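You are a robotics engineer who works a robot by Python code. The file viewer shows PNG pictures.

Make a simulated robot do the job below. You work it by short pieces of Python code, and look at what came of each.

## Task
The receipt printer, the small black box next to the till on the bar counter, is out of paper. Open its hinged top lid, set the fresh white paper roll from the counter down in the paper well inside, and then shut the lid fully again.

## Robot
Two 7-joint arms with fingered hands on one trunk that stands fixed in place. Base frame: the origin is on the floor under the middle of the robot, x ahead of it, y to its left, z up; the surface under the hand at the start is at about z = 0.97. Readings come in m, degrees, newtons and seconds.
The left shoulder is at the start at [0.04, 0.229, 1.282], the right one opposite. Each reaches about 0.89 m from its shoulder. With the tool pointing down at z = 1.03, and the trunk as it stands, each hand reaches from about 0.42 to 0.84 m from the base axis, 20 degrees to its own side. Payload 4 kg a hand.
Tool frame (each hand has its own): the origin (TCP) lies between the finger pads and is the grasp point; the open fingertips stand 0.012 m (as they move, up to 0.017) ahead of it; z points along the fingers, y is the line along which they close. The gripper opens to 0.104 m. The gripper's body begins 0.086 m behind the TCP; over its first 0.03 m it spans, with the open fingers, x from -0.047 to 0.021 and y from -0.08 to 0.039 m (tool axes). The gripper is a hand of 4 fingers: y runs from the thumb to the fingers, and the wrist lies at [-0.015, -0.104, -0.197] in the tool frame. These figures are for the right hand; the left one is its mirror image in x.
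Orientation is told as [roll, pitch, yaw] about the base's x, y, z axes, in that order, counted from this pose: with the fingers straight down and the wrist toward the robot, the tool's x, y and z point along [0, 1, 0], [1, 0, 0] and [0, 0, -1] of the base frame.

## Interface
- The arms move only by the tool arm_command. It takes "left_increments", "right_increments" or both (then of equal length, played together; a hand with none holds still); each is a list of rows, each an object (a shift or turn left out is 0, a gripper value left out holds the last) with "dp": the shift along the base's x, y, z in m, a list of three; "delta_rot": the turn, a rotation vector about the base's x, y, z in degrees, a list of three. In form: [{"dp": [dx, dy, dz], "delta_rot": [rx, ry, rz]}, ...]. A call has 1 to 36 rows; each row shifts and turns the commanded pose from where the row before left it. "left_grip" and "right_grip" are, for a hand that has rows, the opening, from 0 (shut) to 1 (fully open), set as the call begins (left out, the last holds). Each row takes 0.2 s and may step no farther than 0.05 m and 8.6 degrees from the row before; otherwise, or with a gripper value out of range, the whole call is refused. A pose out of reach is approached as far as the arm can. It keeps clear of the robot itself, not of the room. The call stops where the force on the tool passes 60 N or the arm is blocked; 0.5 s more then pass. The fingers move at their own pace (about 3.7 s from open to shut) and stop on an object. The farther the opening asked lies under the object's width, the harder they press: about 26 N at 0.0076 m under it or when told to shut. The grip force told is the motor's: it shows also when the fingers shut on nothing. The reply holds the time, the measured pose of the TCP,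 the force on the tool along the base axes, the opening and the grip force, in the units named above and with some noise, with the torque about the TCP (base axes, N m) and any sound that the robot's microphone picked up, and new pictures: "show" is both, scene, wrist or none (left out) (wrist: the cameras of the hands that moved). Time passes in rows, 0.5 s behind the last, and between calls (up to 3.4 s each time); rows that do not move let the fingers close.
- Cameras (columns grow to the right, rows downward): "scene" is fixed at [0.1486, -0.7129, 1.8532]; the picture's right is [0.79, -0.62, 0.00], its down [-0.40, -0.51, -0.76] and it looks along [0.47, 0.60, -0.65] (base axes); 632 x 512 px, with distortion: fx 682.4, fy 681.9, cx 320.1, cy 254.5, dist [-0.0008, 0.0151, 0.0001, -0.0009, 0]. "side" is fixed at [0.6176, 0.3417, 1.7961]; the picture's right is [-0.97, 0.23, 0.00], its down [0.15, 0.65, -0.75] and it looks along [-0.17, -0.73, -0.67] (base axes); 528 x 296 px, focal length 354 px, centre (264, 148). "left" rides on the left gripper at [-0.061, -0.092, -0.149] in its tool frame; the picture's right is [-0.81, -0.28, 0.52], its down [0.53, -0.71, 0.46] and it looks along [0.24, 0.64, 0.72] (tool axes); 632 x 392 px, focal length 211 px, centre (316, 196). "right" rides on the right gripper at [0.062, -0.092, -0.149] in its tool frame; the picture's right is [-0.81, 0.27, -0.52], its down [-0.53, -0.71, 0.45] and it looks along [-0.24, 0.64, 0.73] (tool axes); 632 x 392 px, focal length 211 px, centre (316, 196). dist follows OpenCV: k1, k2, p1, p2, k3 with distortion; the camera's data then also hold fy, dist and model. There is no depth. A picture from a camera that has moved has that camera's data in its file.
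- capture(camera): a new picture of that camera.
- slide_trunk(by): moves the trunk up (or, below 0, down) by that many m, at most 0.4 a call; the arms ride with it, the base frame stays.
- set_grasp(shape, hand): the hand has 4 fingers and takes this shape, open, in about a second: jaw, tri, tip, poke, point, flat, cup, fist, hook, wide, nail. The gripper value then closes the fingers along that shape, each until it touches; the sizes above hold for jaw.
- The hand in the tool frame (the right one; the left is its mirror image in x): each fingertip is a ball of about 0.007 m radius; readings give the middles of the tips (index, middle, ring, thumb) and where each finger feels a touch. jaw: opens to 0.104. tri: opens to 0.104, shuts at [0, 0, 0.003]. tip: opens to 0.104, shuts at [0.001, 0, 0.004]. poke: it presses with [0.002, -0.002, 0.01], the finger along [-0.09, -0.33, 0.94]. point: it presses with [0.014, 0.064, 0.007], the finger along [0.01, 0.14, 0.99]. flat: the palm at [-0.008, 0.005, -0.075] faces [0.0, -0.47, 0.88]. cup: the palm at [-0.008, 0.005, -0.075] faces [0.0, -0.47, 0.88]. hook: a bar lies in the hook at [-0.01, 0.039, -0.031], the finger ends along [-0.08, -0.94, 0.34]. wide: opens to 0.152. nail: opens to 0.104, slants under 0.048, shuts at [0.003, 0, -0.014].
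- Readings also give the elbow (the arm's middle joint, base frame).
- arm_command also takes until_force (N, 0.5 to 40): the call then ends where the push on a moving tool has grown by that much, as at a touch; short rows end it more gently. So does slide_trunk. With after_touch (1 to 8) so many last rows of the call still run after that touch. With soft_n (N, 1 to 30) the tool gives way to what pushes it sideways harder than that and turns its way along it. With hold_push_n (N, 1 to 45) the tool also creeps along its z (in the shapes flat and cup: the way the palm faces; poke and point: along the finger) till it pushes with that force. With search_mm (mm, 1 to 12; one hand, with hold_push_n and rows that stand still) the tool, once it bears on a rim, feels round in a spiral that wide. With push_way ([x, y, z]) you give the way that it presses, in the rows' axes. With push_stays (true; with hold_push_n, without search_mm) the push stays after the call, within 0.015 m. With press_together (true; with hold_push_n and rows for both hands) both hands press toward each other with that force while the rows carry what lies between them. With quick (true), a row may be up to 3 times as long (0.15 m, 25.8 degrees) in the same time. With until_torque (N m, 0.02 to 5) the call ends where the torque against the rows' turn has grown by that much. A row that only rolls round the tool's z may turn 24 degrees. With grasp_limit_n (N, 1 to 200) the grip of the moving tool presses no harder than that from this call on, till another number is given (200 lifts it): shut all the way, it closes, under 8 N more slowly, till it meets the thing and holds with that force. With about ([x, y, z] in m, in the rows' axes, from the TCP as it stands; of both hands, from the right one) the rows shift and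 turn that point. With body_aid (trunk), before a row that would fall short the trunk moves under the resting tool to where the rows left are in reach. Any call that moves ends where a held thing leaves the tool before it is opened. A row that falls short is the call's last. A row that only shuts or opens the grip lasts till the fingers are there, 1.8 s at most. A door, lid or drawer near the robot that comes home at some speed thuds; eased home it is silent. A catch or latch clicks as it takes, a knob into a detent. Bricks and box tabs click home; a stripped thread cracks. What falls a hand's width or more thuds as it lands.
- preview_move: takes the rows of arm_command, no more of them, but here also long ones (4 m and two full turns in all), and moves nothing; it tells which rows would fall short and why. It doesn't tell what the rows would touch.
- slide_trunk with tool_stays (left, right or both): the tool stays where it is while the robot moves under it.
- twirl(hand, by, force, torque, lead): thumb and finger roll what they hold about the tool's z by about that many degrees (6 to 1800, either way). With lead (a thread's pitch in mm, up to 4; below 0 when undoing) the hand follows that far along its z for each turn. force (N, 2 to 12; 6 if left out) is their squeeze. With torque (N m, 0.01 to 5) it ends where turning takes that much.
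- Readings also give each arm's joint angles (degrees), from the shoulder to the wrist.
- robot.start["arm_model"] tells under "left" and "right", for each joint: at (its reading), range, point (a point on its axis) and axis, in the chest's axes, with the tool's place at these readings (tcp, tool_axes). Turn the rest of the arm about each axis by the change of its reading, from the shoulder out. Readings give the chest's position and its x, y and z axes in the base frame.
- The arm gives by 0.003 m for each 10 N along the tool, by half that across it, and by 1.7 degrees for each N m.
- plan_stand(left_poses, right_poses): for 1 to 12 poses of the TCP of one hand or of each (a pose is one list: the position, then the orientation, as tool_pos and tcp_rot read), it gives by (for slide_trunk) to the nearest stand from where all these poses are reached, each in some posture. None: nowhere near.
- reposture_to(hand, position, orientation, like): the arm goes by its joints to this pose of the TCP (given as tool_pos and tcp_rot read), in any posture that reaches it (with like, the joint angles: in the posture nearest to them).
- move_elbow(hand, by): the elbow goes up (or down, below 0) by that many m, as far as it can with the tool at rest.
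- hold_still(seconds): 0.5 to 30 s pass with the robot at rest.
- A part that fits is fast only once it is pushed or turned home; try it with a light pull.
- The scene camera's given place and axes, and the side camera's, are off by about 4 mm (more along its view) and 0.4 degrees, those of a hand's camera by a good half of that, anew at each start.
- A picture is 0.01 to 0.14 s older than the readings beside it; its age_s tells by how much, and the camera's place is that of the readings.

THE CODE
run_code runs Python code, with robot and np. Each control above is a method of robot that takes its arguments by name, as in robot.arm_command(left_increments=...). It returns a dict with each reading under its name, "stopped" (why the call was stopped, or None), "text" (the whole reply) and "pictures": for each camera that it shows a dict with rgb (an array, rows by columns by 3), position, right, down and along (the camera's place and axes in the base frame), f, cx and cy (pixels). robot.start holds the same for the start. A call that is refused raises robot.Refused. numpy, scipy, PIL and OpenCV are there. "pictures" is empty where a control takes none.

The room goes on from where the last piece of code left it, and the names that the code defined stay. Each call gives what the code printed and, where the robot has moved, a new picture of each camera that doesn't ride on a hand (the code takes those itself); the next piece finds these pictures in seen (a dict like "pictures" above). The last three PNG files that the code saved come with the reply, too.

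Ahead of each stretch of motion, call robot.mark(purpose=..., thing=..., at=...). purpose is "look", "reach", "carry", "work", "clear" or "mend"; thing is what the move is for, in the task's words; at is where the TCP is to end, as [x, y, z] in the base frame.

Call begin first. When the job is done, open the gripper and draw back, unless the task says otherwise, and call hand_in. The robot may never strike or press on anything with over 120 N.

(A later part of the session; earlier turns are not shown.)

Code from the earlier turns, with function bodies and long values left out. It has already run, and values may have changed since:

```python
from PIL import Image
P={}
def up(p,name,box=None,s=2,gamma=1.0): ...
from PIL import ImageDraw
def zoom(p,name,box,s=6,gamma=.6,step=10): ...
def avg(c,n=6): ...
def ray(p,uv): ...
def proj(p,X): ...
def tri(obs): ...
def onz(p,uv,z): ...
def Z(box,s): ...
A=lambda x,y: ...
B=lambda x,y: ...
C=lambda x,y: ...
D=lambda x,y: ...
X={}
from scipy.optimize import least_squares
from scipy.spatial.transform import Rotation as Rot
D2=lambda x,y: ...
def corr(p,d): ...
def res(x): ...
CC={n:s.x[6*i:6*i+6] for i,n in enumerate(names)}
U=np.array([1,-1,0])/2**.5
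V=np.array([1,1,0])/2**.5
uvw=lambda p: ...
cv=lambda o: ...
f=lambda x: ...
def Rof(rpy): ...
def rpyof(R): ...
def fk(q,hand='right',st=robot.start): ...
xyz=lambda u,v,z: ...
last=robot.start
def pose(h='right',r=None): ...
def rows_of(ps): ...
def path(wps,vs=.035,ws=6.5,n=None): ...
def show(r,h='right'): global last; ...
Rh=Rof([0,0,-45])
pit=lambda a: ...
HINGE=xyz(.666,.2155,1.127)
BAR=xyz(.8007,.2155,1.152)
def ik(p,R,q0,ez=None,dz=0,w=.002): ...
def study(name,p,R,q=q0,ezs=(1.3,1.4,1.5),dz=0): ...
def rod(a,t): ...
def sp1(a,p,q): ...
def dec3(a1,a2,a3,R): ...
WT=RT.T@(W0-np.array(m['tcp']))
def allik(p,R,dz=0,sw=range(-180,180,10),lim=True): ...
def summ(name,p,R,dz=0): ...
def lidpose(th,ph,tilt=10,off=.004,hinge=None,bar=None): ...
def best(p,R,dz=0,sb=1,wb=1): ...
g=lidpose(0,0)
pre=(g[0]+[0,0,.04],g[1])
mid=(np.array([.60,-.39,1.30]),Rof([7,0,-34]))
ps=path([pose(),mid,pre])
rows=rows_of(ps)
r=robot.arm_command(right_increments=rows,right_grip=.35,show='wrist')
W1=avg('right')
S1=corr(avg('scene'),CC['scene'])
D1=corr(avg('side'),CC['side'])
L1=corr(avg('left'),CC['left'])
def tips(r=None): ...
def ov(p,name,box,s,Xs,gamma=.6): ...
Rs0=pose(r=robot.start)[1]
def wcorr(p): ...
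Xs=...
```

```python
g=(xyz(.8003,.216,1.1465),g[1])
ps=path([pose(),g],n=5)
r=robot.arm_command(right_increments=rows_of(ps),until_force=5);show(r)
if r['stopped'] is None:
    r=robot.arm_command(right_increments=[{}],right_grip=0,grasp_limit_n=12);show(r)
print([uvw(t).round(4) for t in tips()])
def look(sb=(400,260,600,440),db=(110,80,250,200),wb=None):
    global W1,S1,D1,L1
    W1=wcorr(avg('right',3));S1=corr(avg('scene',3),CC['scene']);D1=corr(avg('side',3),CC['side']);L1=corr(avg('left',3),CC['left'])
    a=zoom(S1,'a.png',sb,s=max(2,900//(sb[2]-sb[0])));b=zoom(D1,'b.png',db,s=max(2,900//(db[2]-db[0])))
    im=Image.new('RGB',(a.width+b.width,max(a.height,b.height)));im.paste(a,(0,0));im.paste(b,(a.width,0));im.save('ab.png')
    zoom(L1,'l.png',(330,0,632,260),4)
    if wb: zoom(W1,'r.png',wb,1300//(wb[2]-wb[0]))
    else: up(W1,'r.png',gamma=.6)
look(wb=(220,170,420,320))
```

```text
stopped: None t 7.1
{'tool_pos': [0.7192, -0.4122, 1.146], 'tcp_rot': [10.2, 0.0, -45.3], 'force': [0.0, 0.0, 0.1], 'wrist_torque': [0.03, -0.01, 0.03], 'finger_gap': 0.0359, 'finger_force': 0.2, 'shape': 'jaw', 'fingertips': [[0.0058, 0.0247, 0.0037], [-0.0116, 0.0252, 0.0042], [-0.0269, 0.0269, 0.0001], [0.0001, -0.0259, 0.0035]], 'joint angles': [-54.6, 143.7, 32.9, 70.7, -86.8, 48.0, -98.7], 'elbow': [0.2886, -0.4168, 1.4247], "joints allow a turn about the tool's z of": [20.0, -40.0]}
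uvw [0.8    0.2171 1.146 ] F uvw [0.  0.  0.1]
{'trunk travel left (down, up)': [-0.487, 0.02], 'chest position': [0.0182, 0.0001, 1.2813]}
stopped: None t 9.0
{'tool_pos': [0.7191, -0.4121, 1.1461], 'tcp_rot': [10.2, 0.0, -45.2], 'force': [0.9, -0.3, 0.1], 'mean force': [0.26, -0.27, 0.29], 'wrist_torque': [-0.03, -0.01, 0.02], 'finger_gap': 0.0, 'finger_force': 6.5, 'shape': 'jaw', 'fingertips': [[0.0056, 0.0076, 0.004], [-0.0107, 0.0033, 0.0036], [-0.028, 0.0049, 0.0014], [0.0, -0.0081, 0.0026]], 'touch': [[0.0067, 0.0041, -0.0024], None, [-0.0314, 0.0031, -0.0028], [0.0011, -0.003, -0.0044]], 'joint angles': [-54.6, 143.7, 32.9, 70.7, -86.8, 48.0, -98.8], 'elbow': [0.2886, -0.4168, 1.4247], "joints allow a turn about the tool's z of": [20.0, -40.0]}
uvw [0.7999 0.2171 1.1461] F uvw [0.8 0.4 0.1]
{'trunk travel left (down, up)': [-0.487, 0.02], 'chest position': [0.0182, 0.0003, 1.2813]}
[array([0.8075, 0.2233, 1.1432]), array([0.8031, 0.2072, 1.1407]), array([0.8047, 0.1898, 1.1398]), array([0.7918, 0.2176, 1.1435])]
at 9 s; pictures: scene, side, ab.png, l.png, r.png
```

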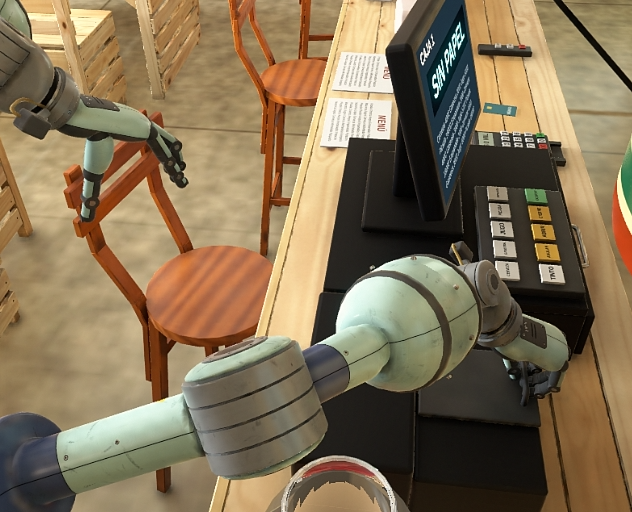

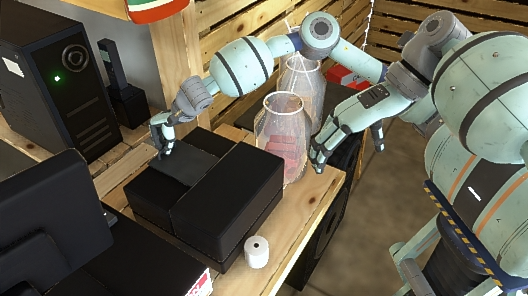

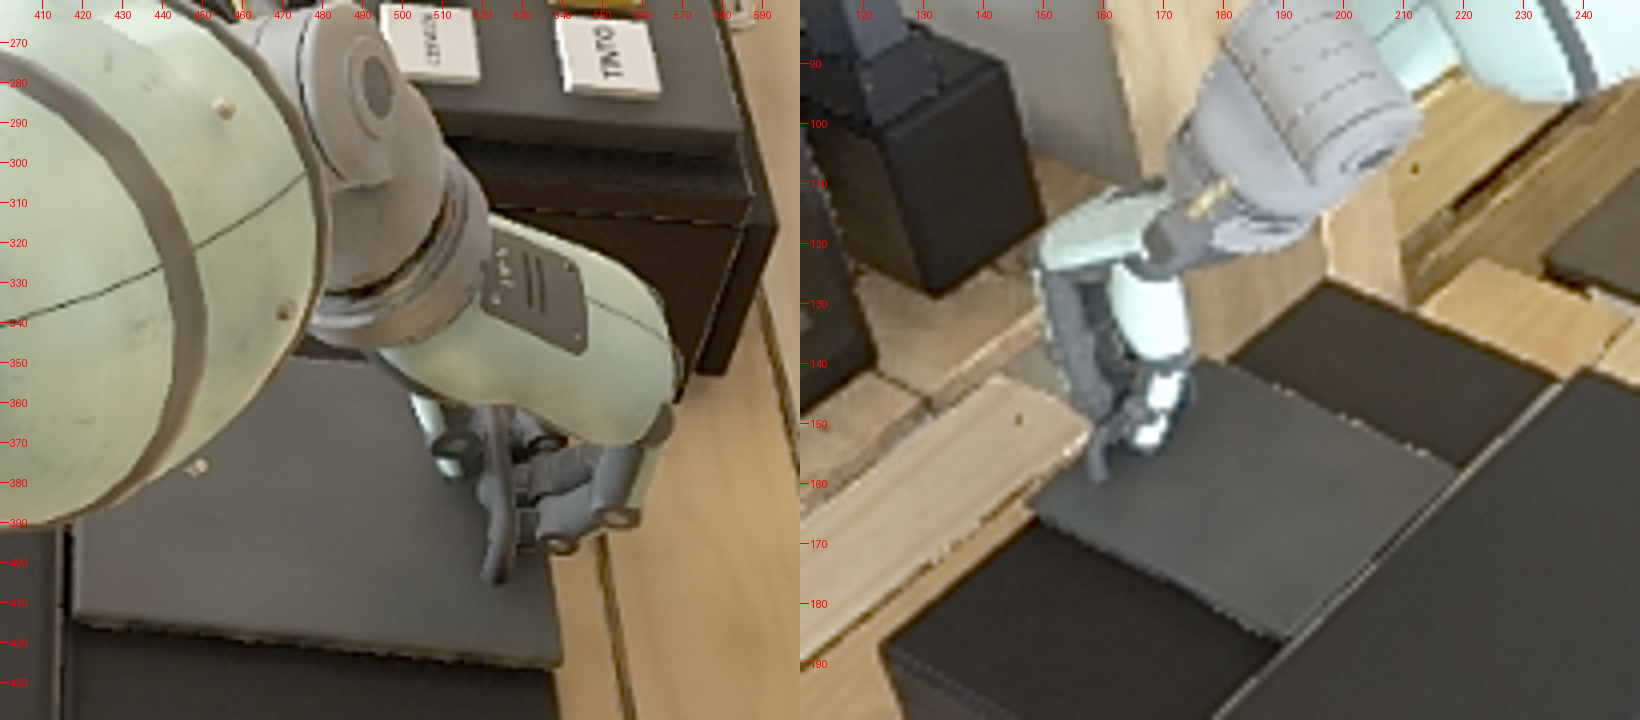

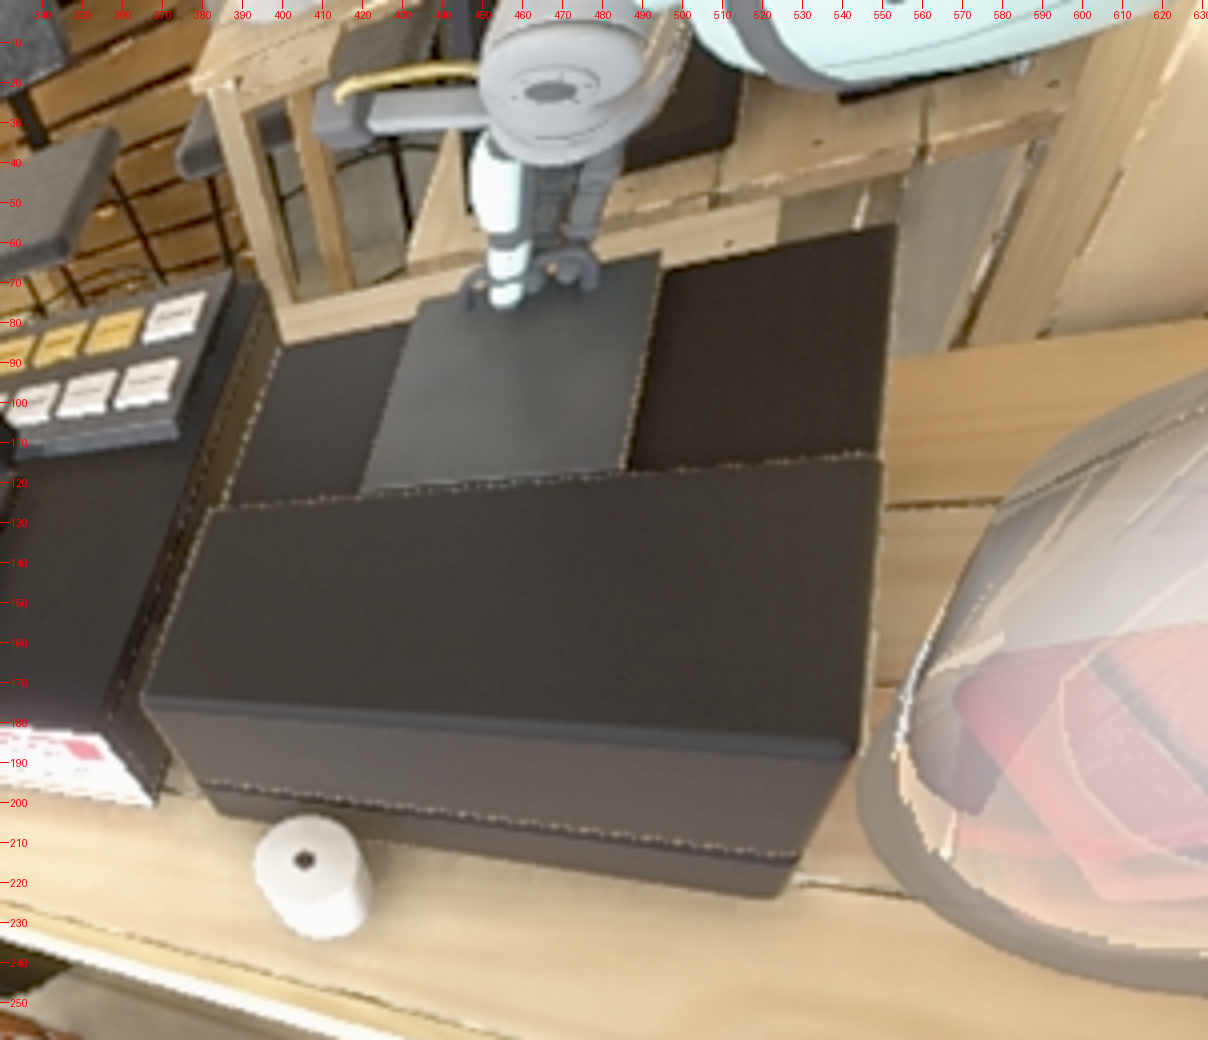

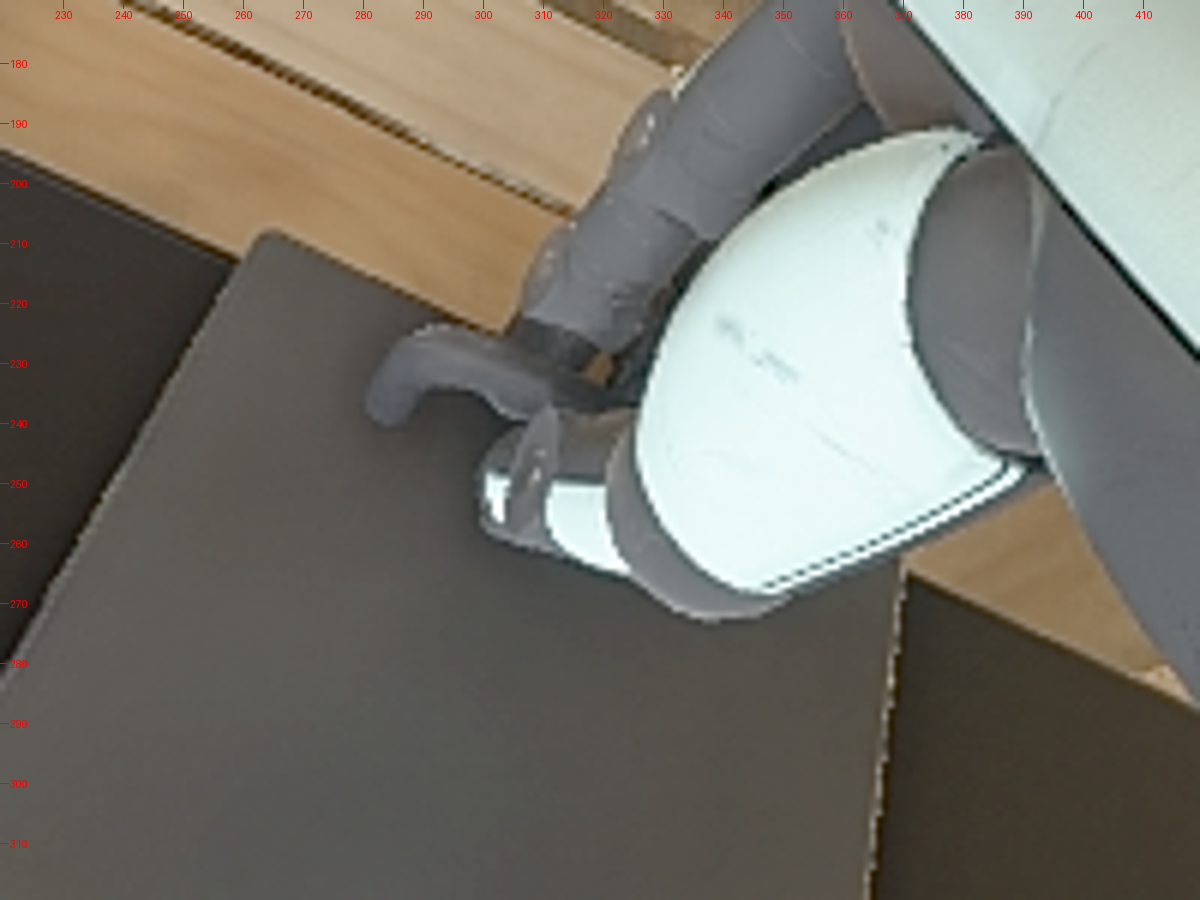

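```python
p,R=pose(); BAR=p-R[:,2]*.006; HINGE=xyz(.666,BAR@V,1.127); print(uvw(BAR))
lp=lambda th,ph=None:lidpose(th,th*.5 if ph is None else ph,10,.006)
robot.mark(purpose='work',thing='printer lid',at=lp(100)[0].tolist())
ps=[lp(t) for t in [0,2,5,10,15,20,25,30,35,40,45,50,55]]
r=robot.arm_command(right_increments=rows_of(ps),until_force=14);show(r);print(uvw(ps[-1][0]))
look(sb=(340,220,580,460),db=(120,60,280,210))
```

```text
[0.79987548 0.21601928 1.15200517]
stopped: None t 14.7
{'tool_pos': [0.6668, -0.3586, 1.2485], 'tcp_rot': [10.5, -27.7, -44.8], 'force': [2.5, -1.5, 2.8], 'wrist_torque': [-0.05, 0.0, 0.04], 'finger_gap': 0.0, 'finger_force': 12.2, 'shape': 'jaw', 'fingertips': [[0.0057, 0.0057, 0.0038], [-0.0114, 0.0011, 0.0031], [-0.0271, 0.0011, 0.0002], [0.0, -0.0027, 0.0016]], 'touch': [None, None, [-0.0331, 0.009, -0.0073], None], 'joint angles': [-42.4, 137.7, 40.1, 103.8, -129.6, 70.7, -66.7], 'elbow': [0.2386, -0.444, 1.4655], "joints allow a turn about the tool's z of": [50.0, -60.0]}
uvw [0.7251 0.2179 1.2485] F uvw [2.8 0.7 2.8]
{'trunk travel left (down, up)': [-0.487, 0.02], 'chest position': [0.0182, -0.0001, 1.2801]}
[0.72503318 0.21706117 1.24576554]
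at 15 s; pictures: scene, side, ab.png, l.png, r.png
```

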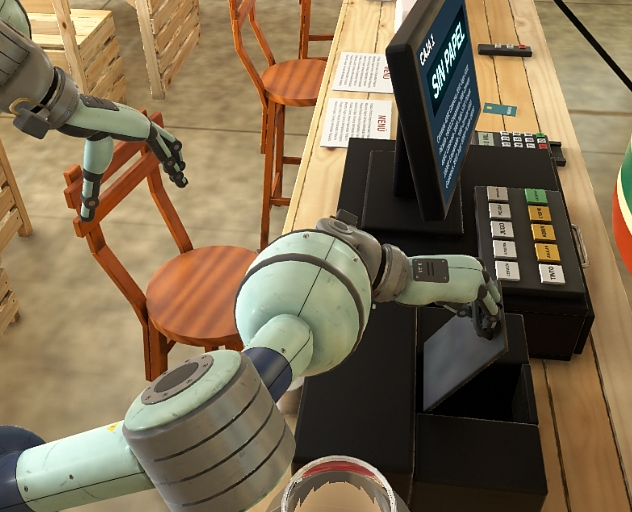

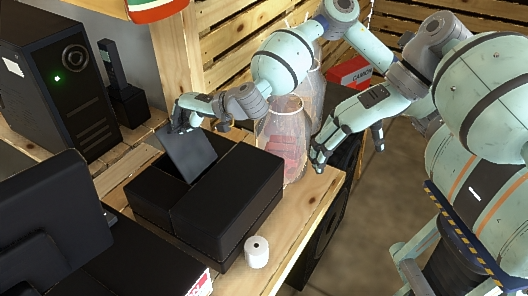

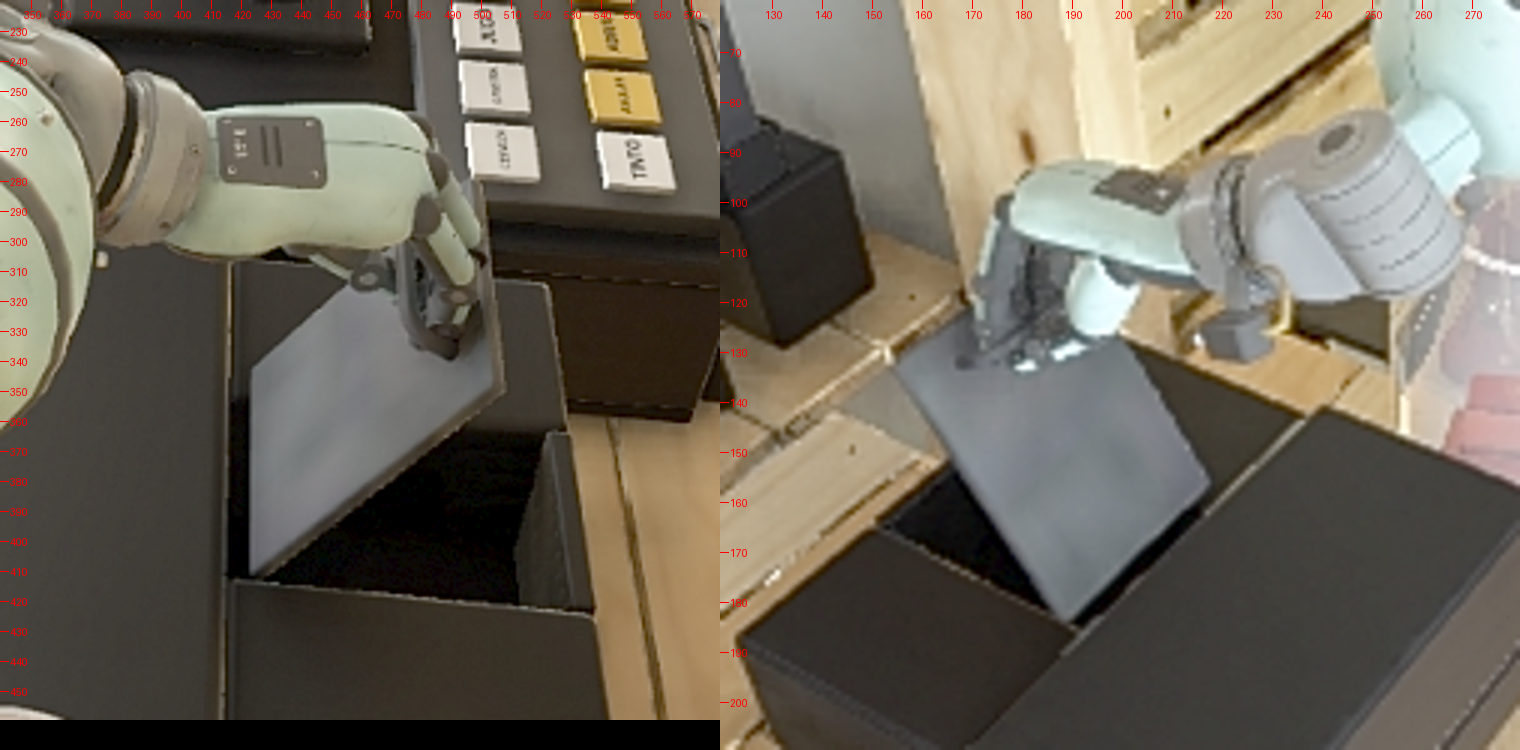

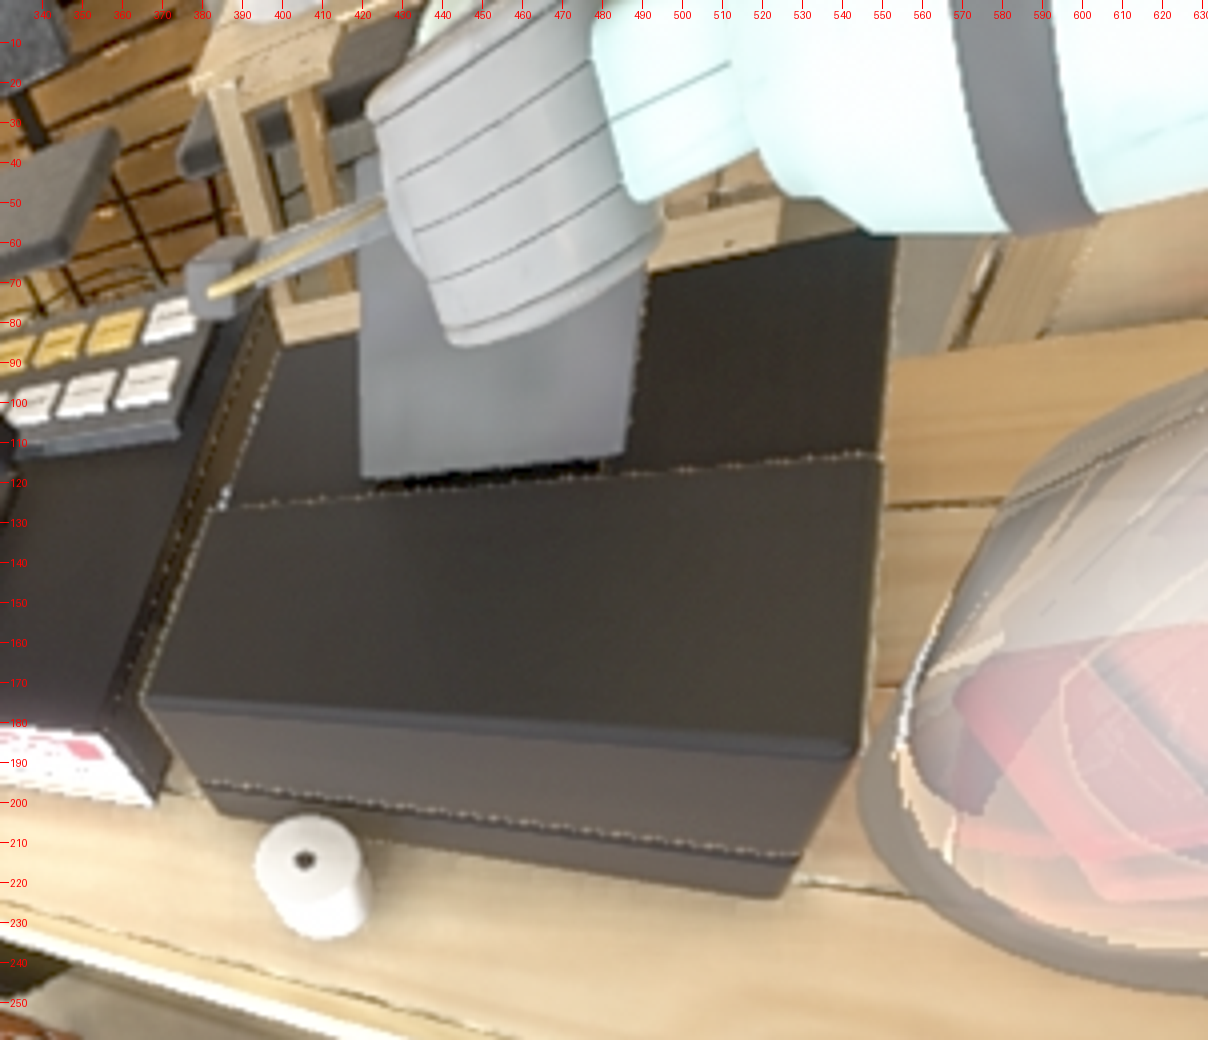

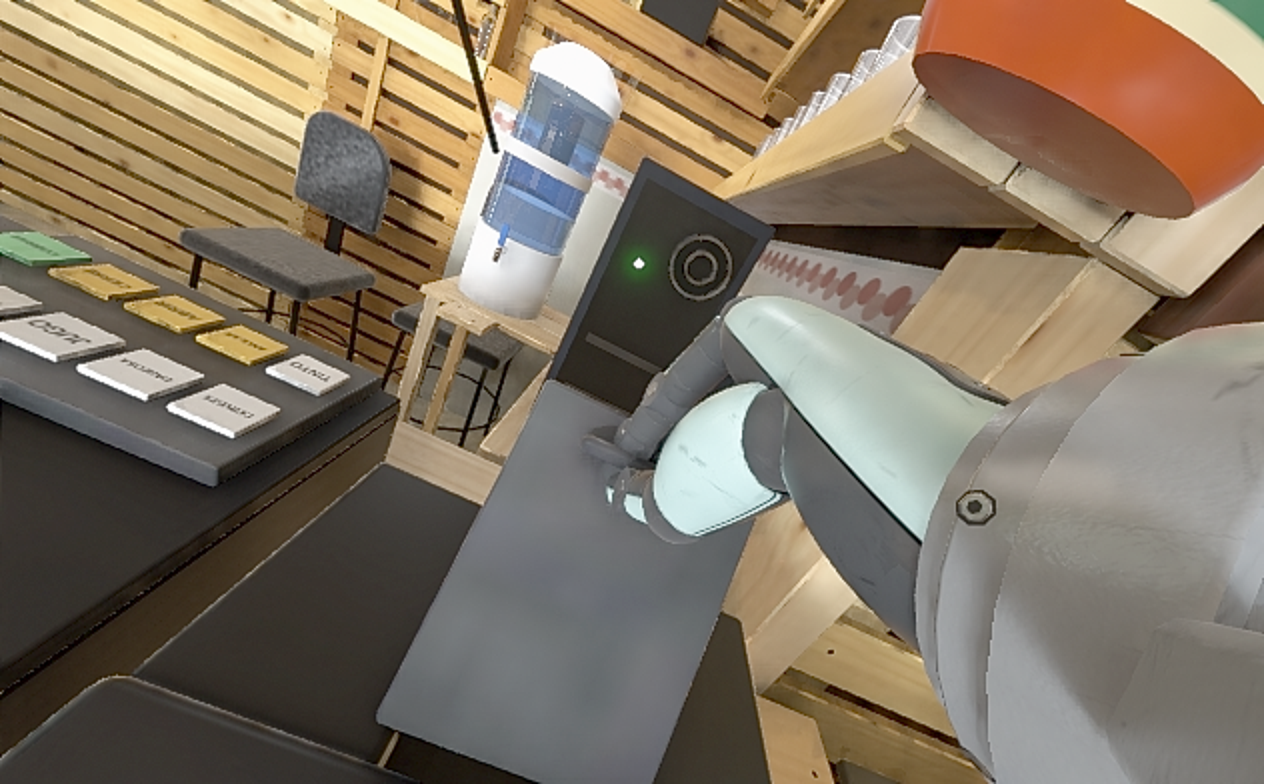

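```python
a=lambda x,y:(S1,Z((340,220),3)(x,y)); b=lambda x,y:(D1,Z((120,60),5)(x-720,y)); c=lambda x,y:(L1,Z((330,0),4)(x,y)); d=lambda x,y:(W1,Z((0,0),2)(x,y))
o={'lid_hingeL':[a(251,370),b(1068,625),c(361,478),d(376,720)],'lid_hingeR':[a(249,574),b(1212,484),c(624,455)],'lid_farL':[b(892,356),d(547,378),a(481,179)],'lid_farR':[a(501,385)]}
Y={}
for k in ['lid_hingeL','lid_hingeR','lid_farL']:
    Y[k],e=tri(o[k]);print(k,uvw(X[k]).round(4),uvw(Y[k]).round(4),e)
def onv(p,uv,v):
    o_,d_=ray(p,uv);return o_+d_*(v-o_@V)/(d_@V)
Y['lid_farR']=onv(*o['lid_farR'][0],.146);print(uvw(Y['lid_farR']))
f=lambda x:np.concatenate([uvw(xyz(x[0],0,x[1])+pit(x[2])@(X[k]-xyz(x[0],0,x[1]))-Y[k])[[0,2]] for k in Y])
s=least_squares(f,[.666,1.127,55],x_scale=[.001,.001,1]);print(s.x,s.fun.round(4))
H2=xyz(s.x[0],BAR@V,s.x[1]);bb=H2+pit(s.x[2])@(BAR-H2);p,R=pose();print('bar in tool',R.T@(bb-p))
for o_ in [a(229,580),a(592,615),a(569,432),a(546,432),a(568,610),b(876,522),b(1077,628)]: print(uvw(onz(*o_,1.12)).round(4))
zoom(S1,'a.png',(405,270,555,440),7,gamma=.4);zoom(W1,'r.png',(260,160,400,290),8)
```

```text
lid_hingeL [0.6657 0.2659 1.1311] [0.6701 0.2661 1.1341] [[0.0, -0.2], [-0.1, -0.2], [0.5, 0.2], [-1.2, -0.1]]
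lid_hingeR [0.6646 0.1451 1.1314] [0.6697 0.147  1.135 ] [[-0.3, 0.3], [0.1, 0.1], [-0.1, -0.4]]
lid_farL [0.8192 0.2655 1.1305] [0.7546 0.265  1.2662] [[-0.1, 1.3], [3.3, -1.2], [-0.2, -0.5]]
[0.75301789 0.146      1.26747275]
[ 0.66375243  1.13859252 57.89062646] [ 0.0011  0.0021  0.0006  0.0005 -0.0014 -0.0003 -0.0003 -0.0023]
bar in tool [ 0.00017044  0.00553068 -0.01139997]
[0.6627 0.1549 1.12  ]
[0.8168 0.1548 1.12  ]
[0.8182 0.2572 1.12  ]
[0.8076 0.2559 1.12  ]
[0.8069 0.1562 1.12  ]
[0.8179 0.2549 1.12  ]
[0.6743 0.2569 1.12  ]
at 15 s; pictures: a.png, r.png
```

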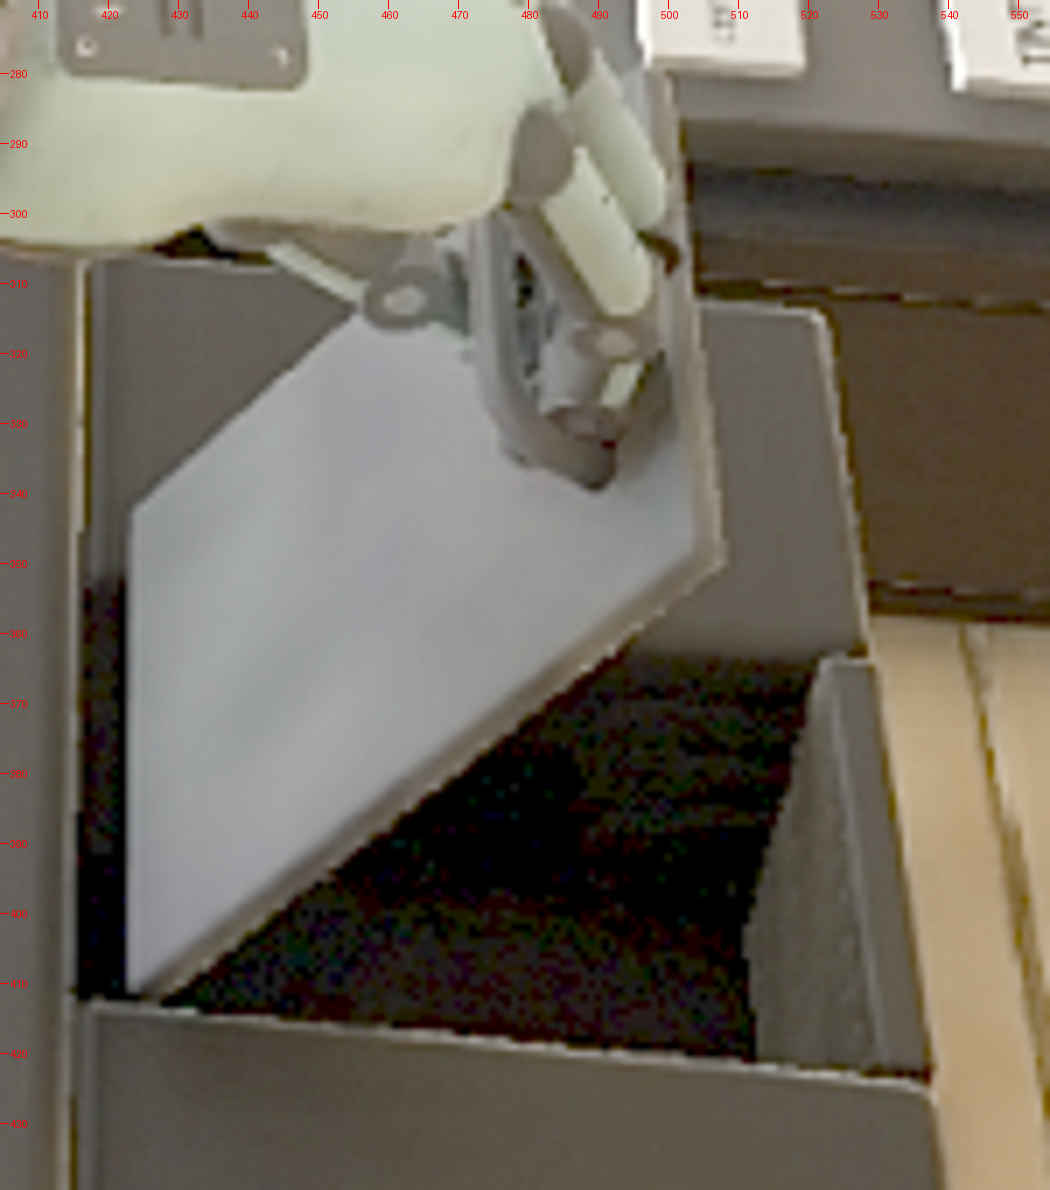

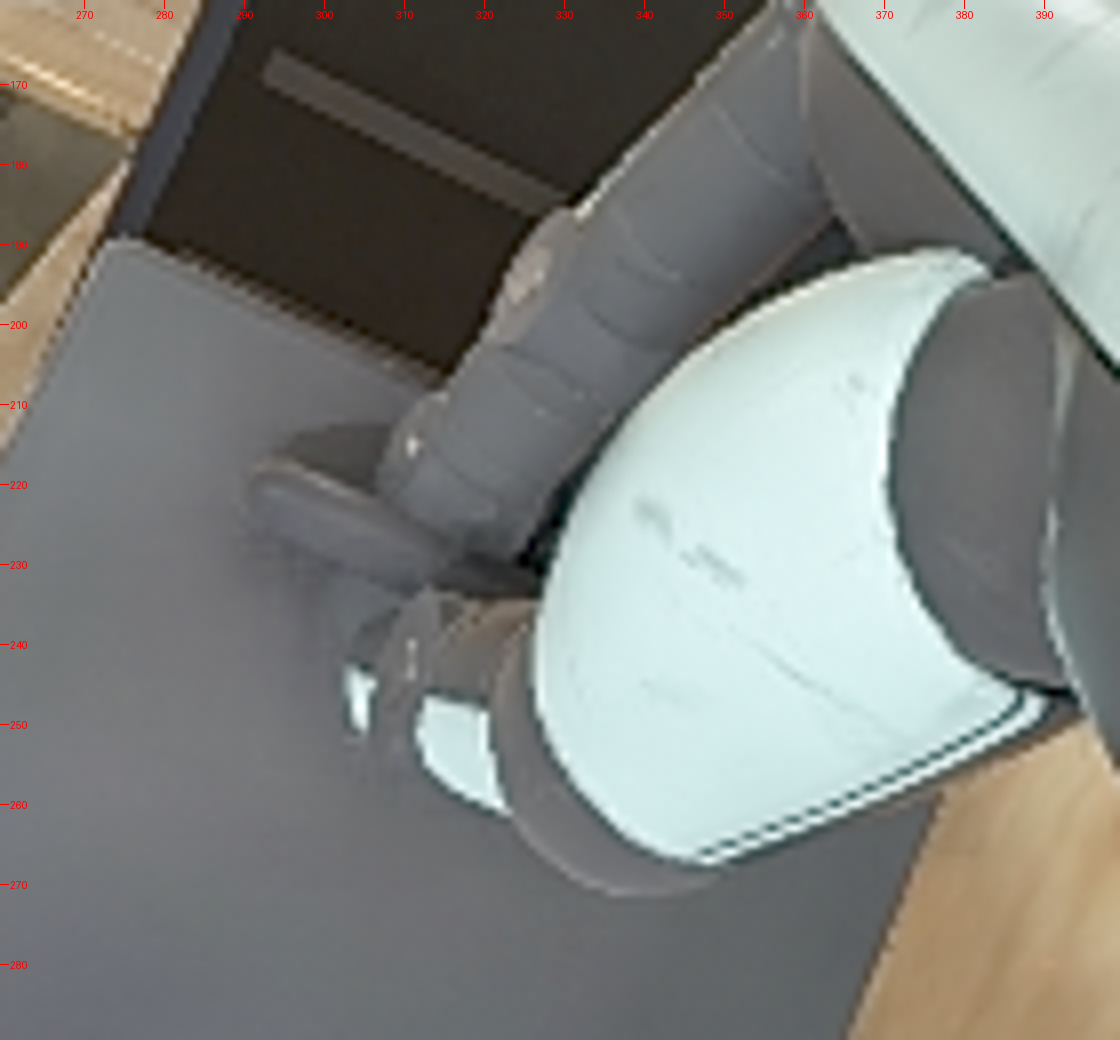

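```python
HINGE=xyz(.664,BAR@V,1.138)
for dz in (0,-.08):
  for tilt in (10,15,20):
    for th in (90,100,110):
        ok=[ph for ph in range(40,85,3) if best(*lidpose(th,ph,tilt,.008),dz)]
        print(dz,tilt,th,max(ok) if ok else None)
for tl in (10,15):
    ths=np.arange(62,112,4.)
    ps=[pose()]+[lidpose(t,t-np.interp(t,[58,100],[30,38]),np.interp(t,[58,90],[10,tl]),.009) for t in ths]
    print(ths,robot.preview_move(right_increments=rows_of(ps))['text'])
```

```text
0 10 90 64
0 10 100 64
0 10 110 61
0 15 90 82
0 15 100 61
0 15 110 61
0 20 90 82
0 20 100 82
0 20 110 58
-0.08 10 90 82
-0.08 10 100 70
-0.08 10 110 70
-0.08 15 90 82
-0.08 15 100 82
-0.08 15 110 82
-0.08 20 90 82
-0.08 20 100 82
-0.08 20 110 82
[ 62.  66.  70.  74.  78.  82.  86.  90.  94.  98. 102. 106. 110.] right hand would fall short: row 12, 13 (row 12: joint 2, 5 at its end (1 is at the shoulder); short by 0.008 m and 4.0 degrees; another posture of the arm reaches the last pose; with body_aid the robot looks for a place from which the rows are in reach)
right fingertips at the last pose, as now bent (base frame): [[0.594, -0.277, 1.26], [0.582, -0.29, 1.255], [0.571, -0.301, 1.256], [0.587, -0.279, 1.252]]
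[ 62.  66.  70.  74.  78.  82.  86.  90.  94.  98. 102. 106. 110.] right hand would fall short: row 11, 12, 13 (row 11: joint 2, 5 at its end (1 is at the shoulder); short by 0.003 m and 2.0 degrees; another posture of the arm reaches the last pose; with body_aid the robot looks for a place from which the rows are in reach)
right fingertips at the last pose, as now bent (base frame): [[0.594, -0.276, 1.26], [0.584, -0.289, 1.255], [0.573, -0.302, 1.256], [0.588, -0.279, 1.253]]
at 15 s; pictures: scene, side
```

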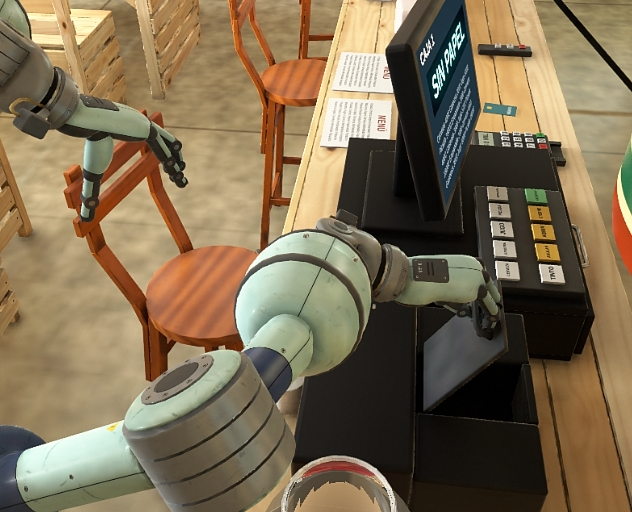

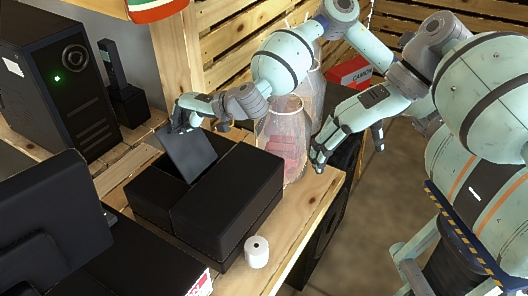

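```python
def lq(t,off=.009): return lidpose(t,t-np.interp(t,[58,100,110],[30,38,45]),10,off)
ps=[pose()]+[lq(t) for t in [61,65,70,75,80,85,89,93,96,99,102]]
robot.mark(purpose='work',thing='printer lid',at=ps[-1][0].tolist())
r=robot.arm_command(right_increments=rows_of(ps),until_force=6);show(r);print(uvw(ps[-1][0]))
look(sb=(320,220,560,460),db=(140,60,320,210))
```

```text
stopped: stopped in row 11 (right hand): the force on the tool changed by as much as was asked; the commanded pose now lies on the row's line, as far along as the tool got t 19.5
{'tool_pos': [0.6033, -0.2945, 1.262], 'tcp_rot': [9.7, -62.0, -45.2], 'force': [2.6, 1.1, -1.3], 'wrist_torque': [-0.11, 0.04, 0.04], 'finger_gap': 0.0, 'finger_force': 12.2, 'shape': 'jaw', 'fingertips': [[0.0059, 0.0044, 0.0033], [-0.0111, 0.0002, 0.0027], [-0.028, 0.0016, 0.0001], [-0.0002, -0.0036, 0.0029]], 'touch': [None, [-0.0112, 0.0191, 0.0004], [-0.034, 0.0089, -0.0066], [0.0003, -0.0017, -0.0021]], 'joint angles': [-51.5, 145.9, 40.0, 124.5, -161.5, 110.8, -49.0], 'elbow': [0.2863, -0.4092, 1.4488], "joints allow a turn about the tool's z of": [10.0, -10.0]}
uvw [0.6348 0.2184 1.262 ] F uvw [ 1.1  2.6 -1.3]
{'trunk travel left (down, up)': [-0.487, 0.02], 'chest position': [0.0182, 0.0002, 1.2818], 'stopped in row 11 (right hand)': "the force on the tool changed by as much as was asked; the commanded pose now lies on the row's line, as far along as the tool got"}
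[0.62991972 0.21758211 1.26391556]
at 20 s; pictures: scene, side, ab.png, l.png, r.png
```

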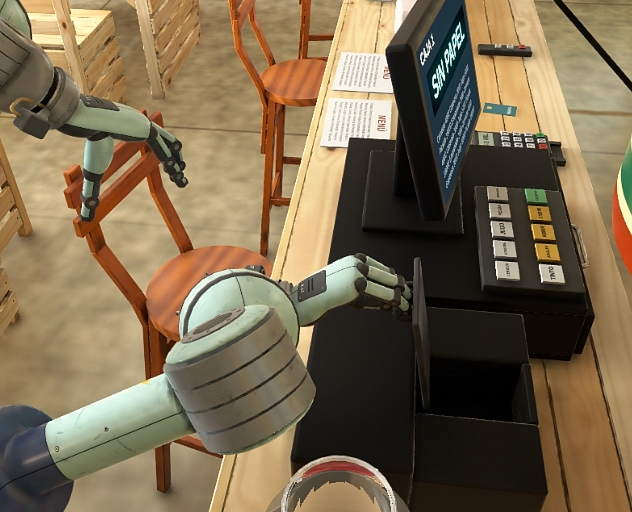

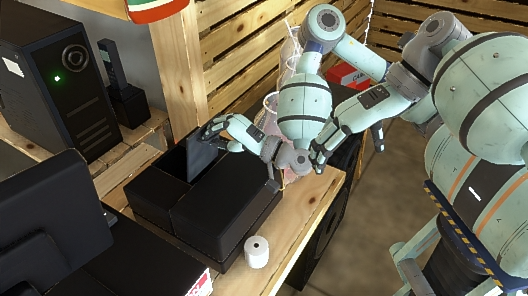

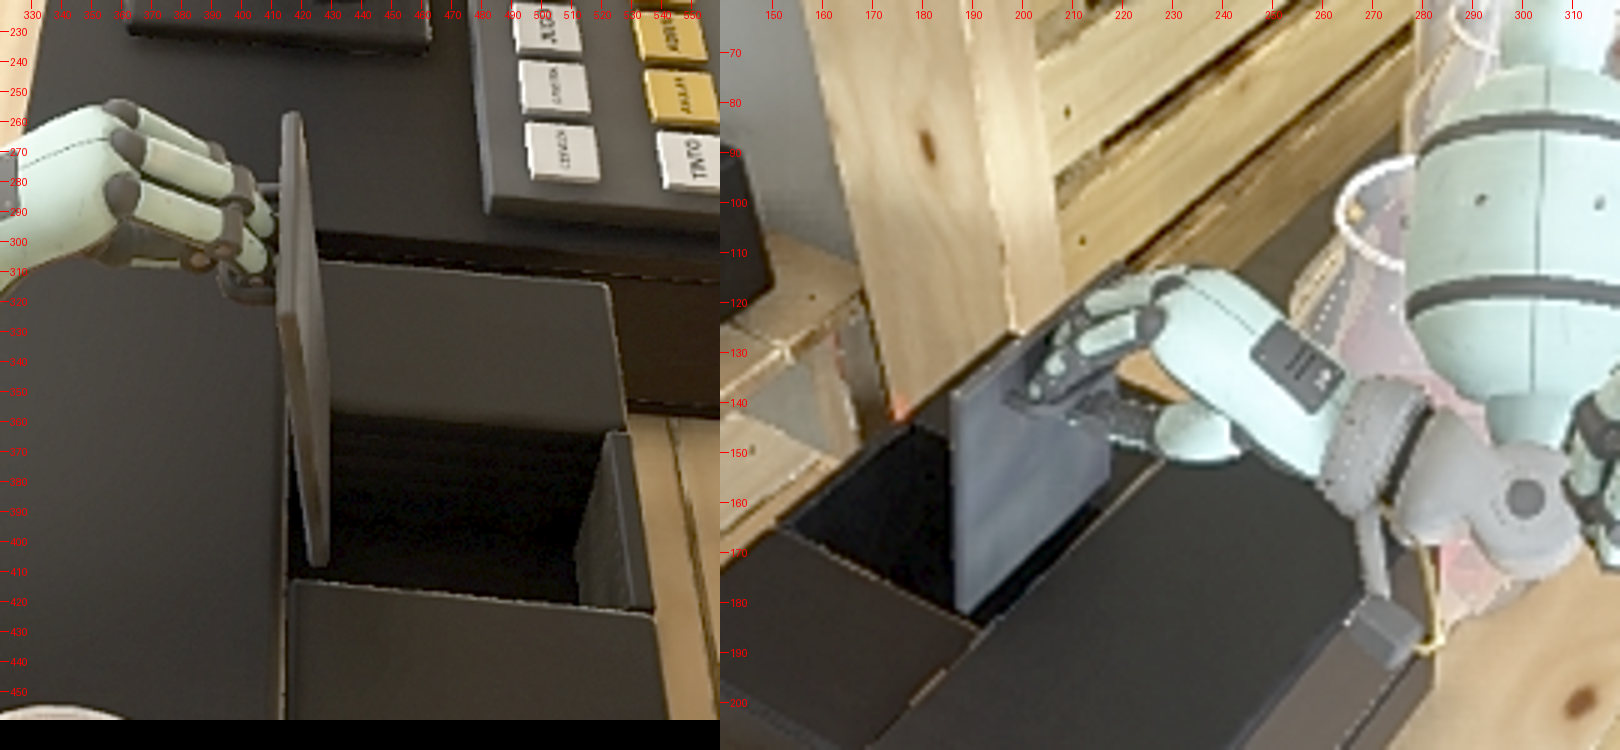

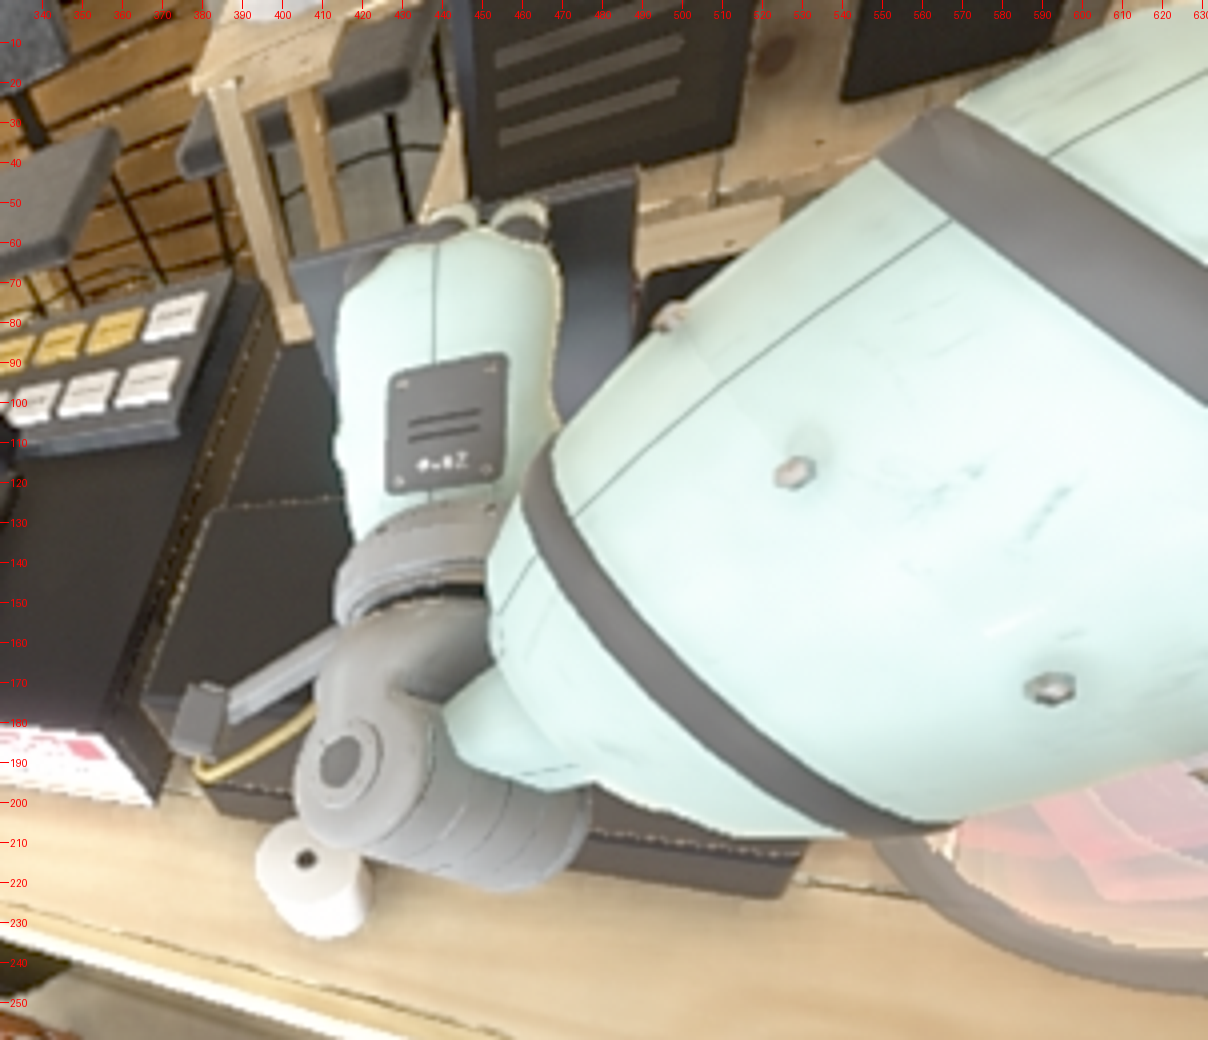

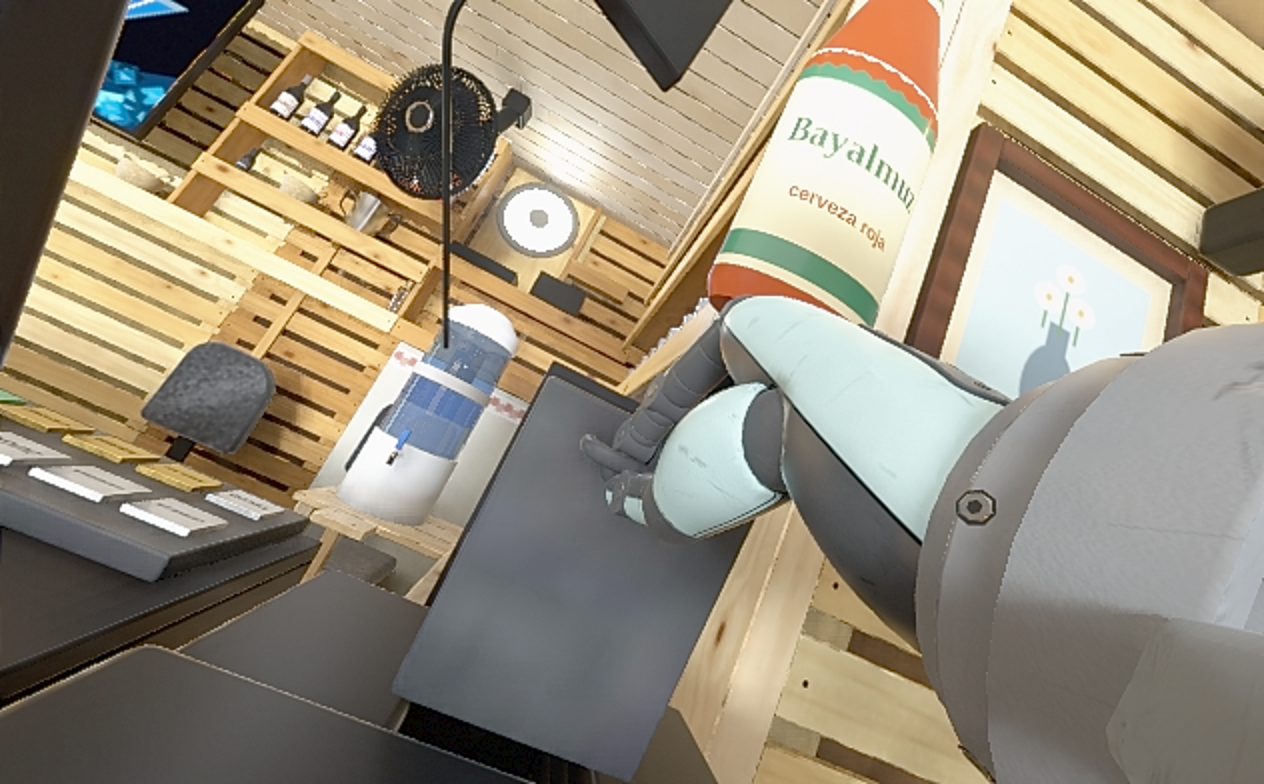

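```python
a=lambda x,y:(S1,Z((320,220),3)(x,y)); b=lambda x,y:(D1,Z((140,60),5)(x-720,y))
o={'lid_hingeL':[b(968,614),d(394,690)],'lid_farL':[b(958,403),d(547,376),a(283,115),c(292,274)],'lid_farR':[a(279,316),c(636,178),b(1122,268)],'lid_hingeR':[a(311,564),d(630,781)]}
Y2={}
for k in o:
    Y2[k],e=tri(o[k]);print(k,uvw(Y2[k]).round(4),e)
f=lambda x:np.concatenate([uvw(xyz(x[0],0,x[1])+pit(x[2+i])@(X[k]-xyz(x[0],0,x[1]))-YY[k])[[0,2]] for i,YY in enumerate([Y,Y2]) for k in YY])
s=least_squares(f,[.666,1.127,55,100],x_scale=[.001,.001,1,1]);print(s.x,s.fun.round(4))
OPEN=pose();OPENq=last['right_joint angles'];Sopen=S1
S2=corr(avg('scene',20),CC['scene']);zoom(S2,'a.png',(405,330,555,440),8,gamma=.33)
print('floor corner',uvw(onv(S2,(511,404),.256)))
# finger profile at gap .036
pp,RR=np.array([0.7174,-0.4148,1.1877]),Rof([9.7,.2,-44.9])
def ontool(cam,uv,x,pp,RR):
    o_,d_=ray(cam,uv);o_=RR.T@(o_-pp);d_=RR.T@d_;return o_+d_*(x-o_[0])/d_[0]
for n,px,x in [('ringPIP',(935,645),-.038),('ringDIP',(870,697),-.036),('ringtip',(795,685),-.027),('ringMCP',(925,490),-.036),('thIP',(510,543),-.008),('thMCP',(500,410),0),('PIPout',(978,625),-.03),('midPIPout',(988,575),-.013),('thIPout',(468,510),0),('thMCPout',(450,400),0)]:
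    print(n,ontool(S1,Z((420,260),6)(*px),x,pp,RR).round(4))
zoom(P['scene'],'b.png',(60,90,300,380),4)
```

```text
lid_hingeL [0.6693 0.2651 1.141 ] [[-0.0, 0.0], [0.1, -0.0]]
lid_farL [0.6445 0.2666 1.2901] [[0.6, 0.7], [0.8, 1.6], [0.4, -0.7], [-0.5, -1.0]]
lid_farR [0.6453 0.1484 1.2907] [[0.7, -0.7], [0.2, 0.5], [0.2, 0.0]]
lid_hingeR [0.6701 0.1487 1.14  ] [[-0.3, 0.2], [-0.2, -0.6]]
[ 0.66394209  1.13784735 57.84519839 99.83251204] [ 0.0005  0.0016  0.     -0.     -0.0018 -0.0009 -0.0007 -0.0029  0.001
 -0.0002  0.0001  0.0019 -0.0005  0.0005  0.0001 -0.0004]
floor corner [0.80895667 0.256      1.02895288]
ringPIP [-0.038   0.0437 -0.0377]
ringDIP [-0.036   0.0374 -0.0125]
ringtip [-0.027   0.0262  0.0002]
ringMCP [-0.036   0.0288 -0.0892]
thIP [-0.008  -0.0342 -0.015 ]
thMCP [ 0.     -0.0425 -0.052 ]
PIPout [-0.03    0.054  -0.0339]
midPIPout [-0.013   0.0601 -0.0264]
thIPout [-0.     -0.0423 -0.014 ]
thMCPout [-0.     -0.0529 -0.0541]
at 20 s; pictures: a.png, b.png
```

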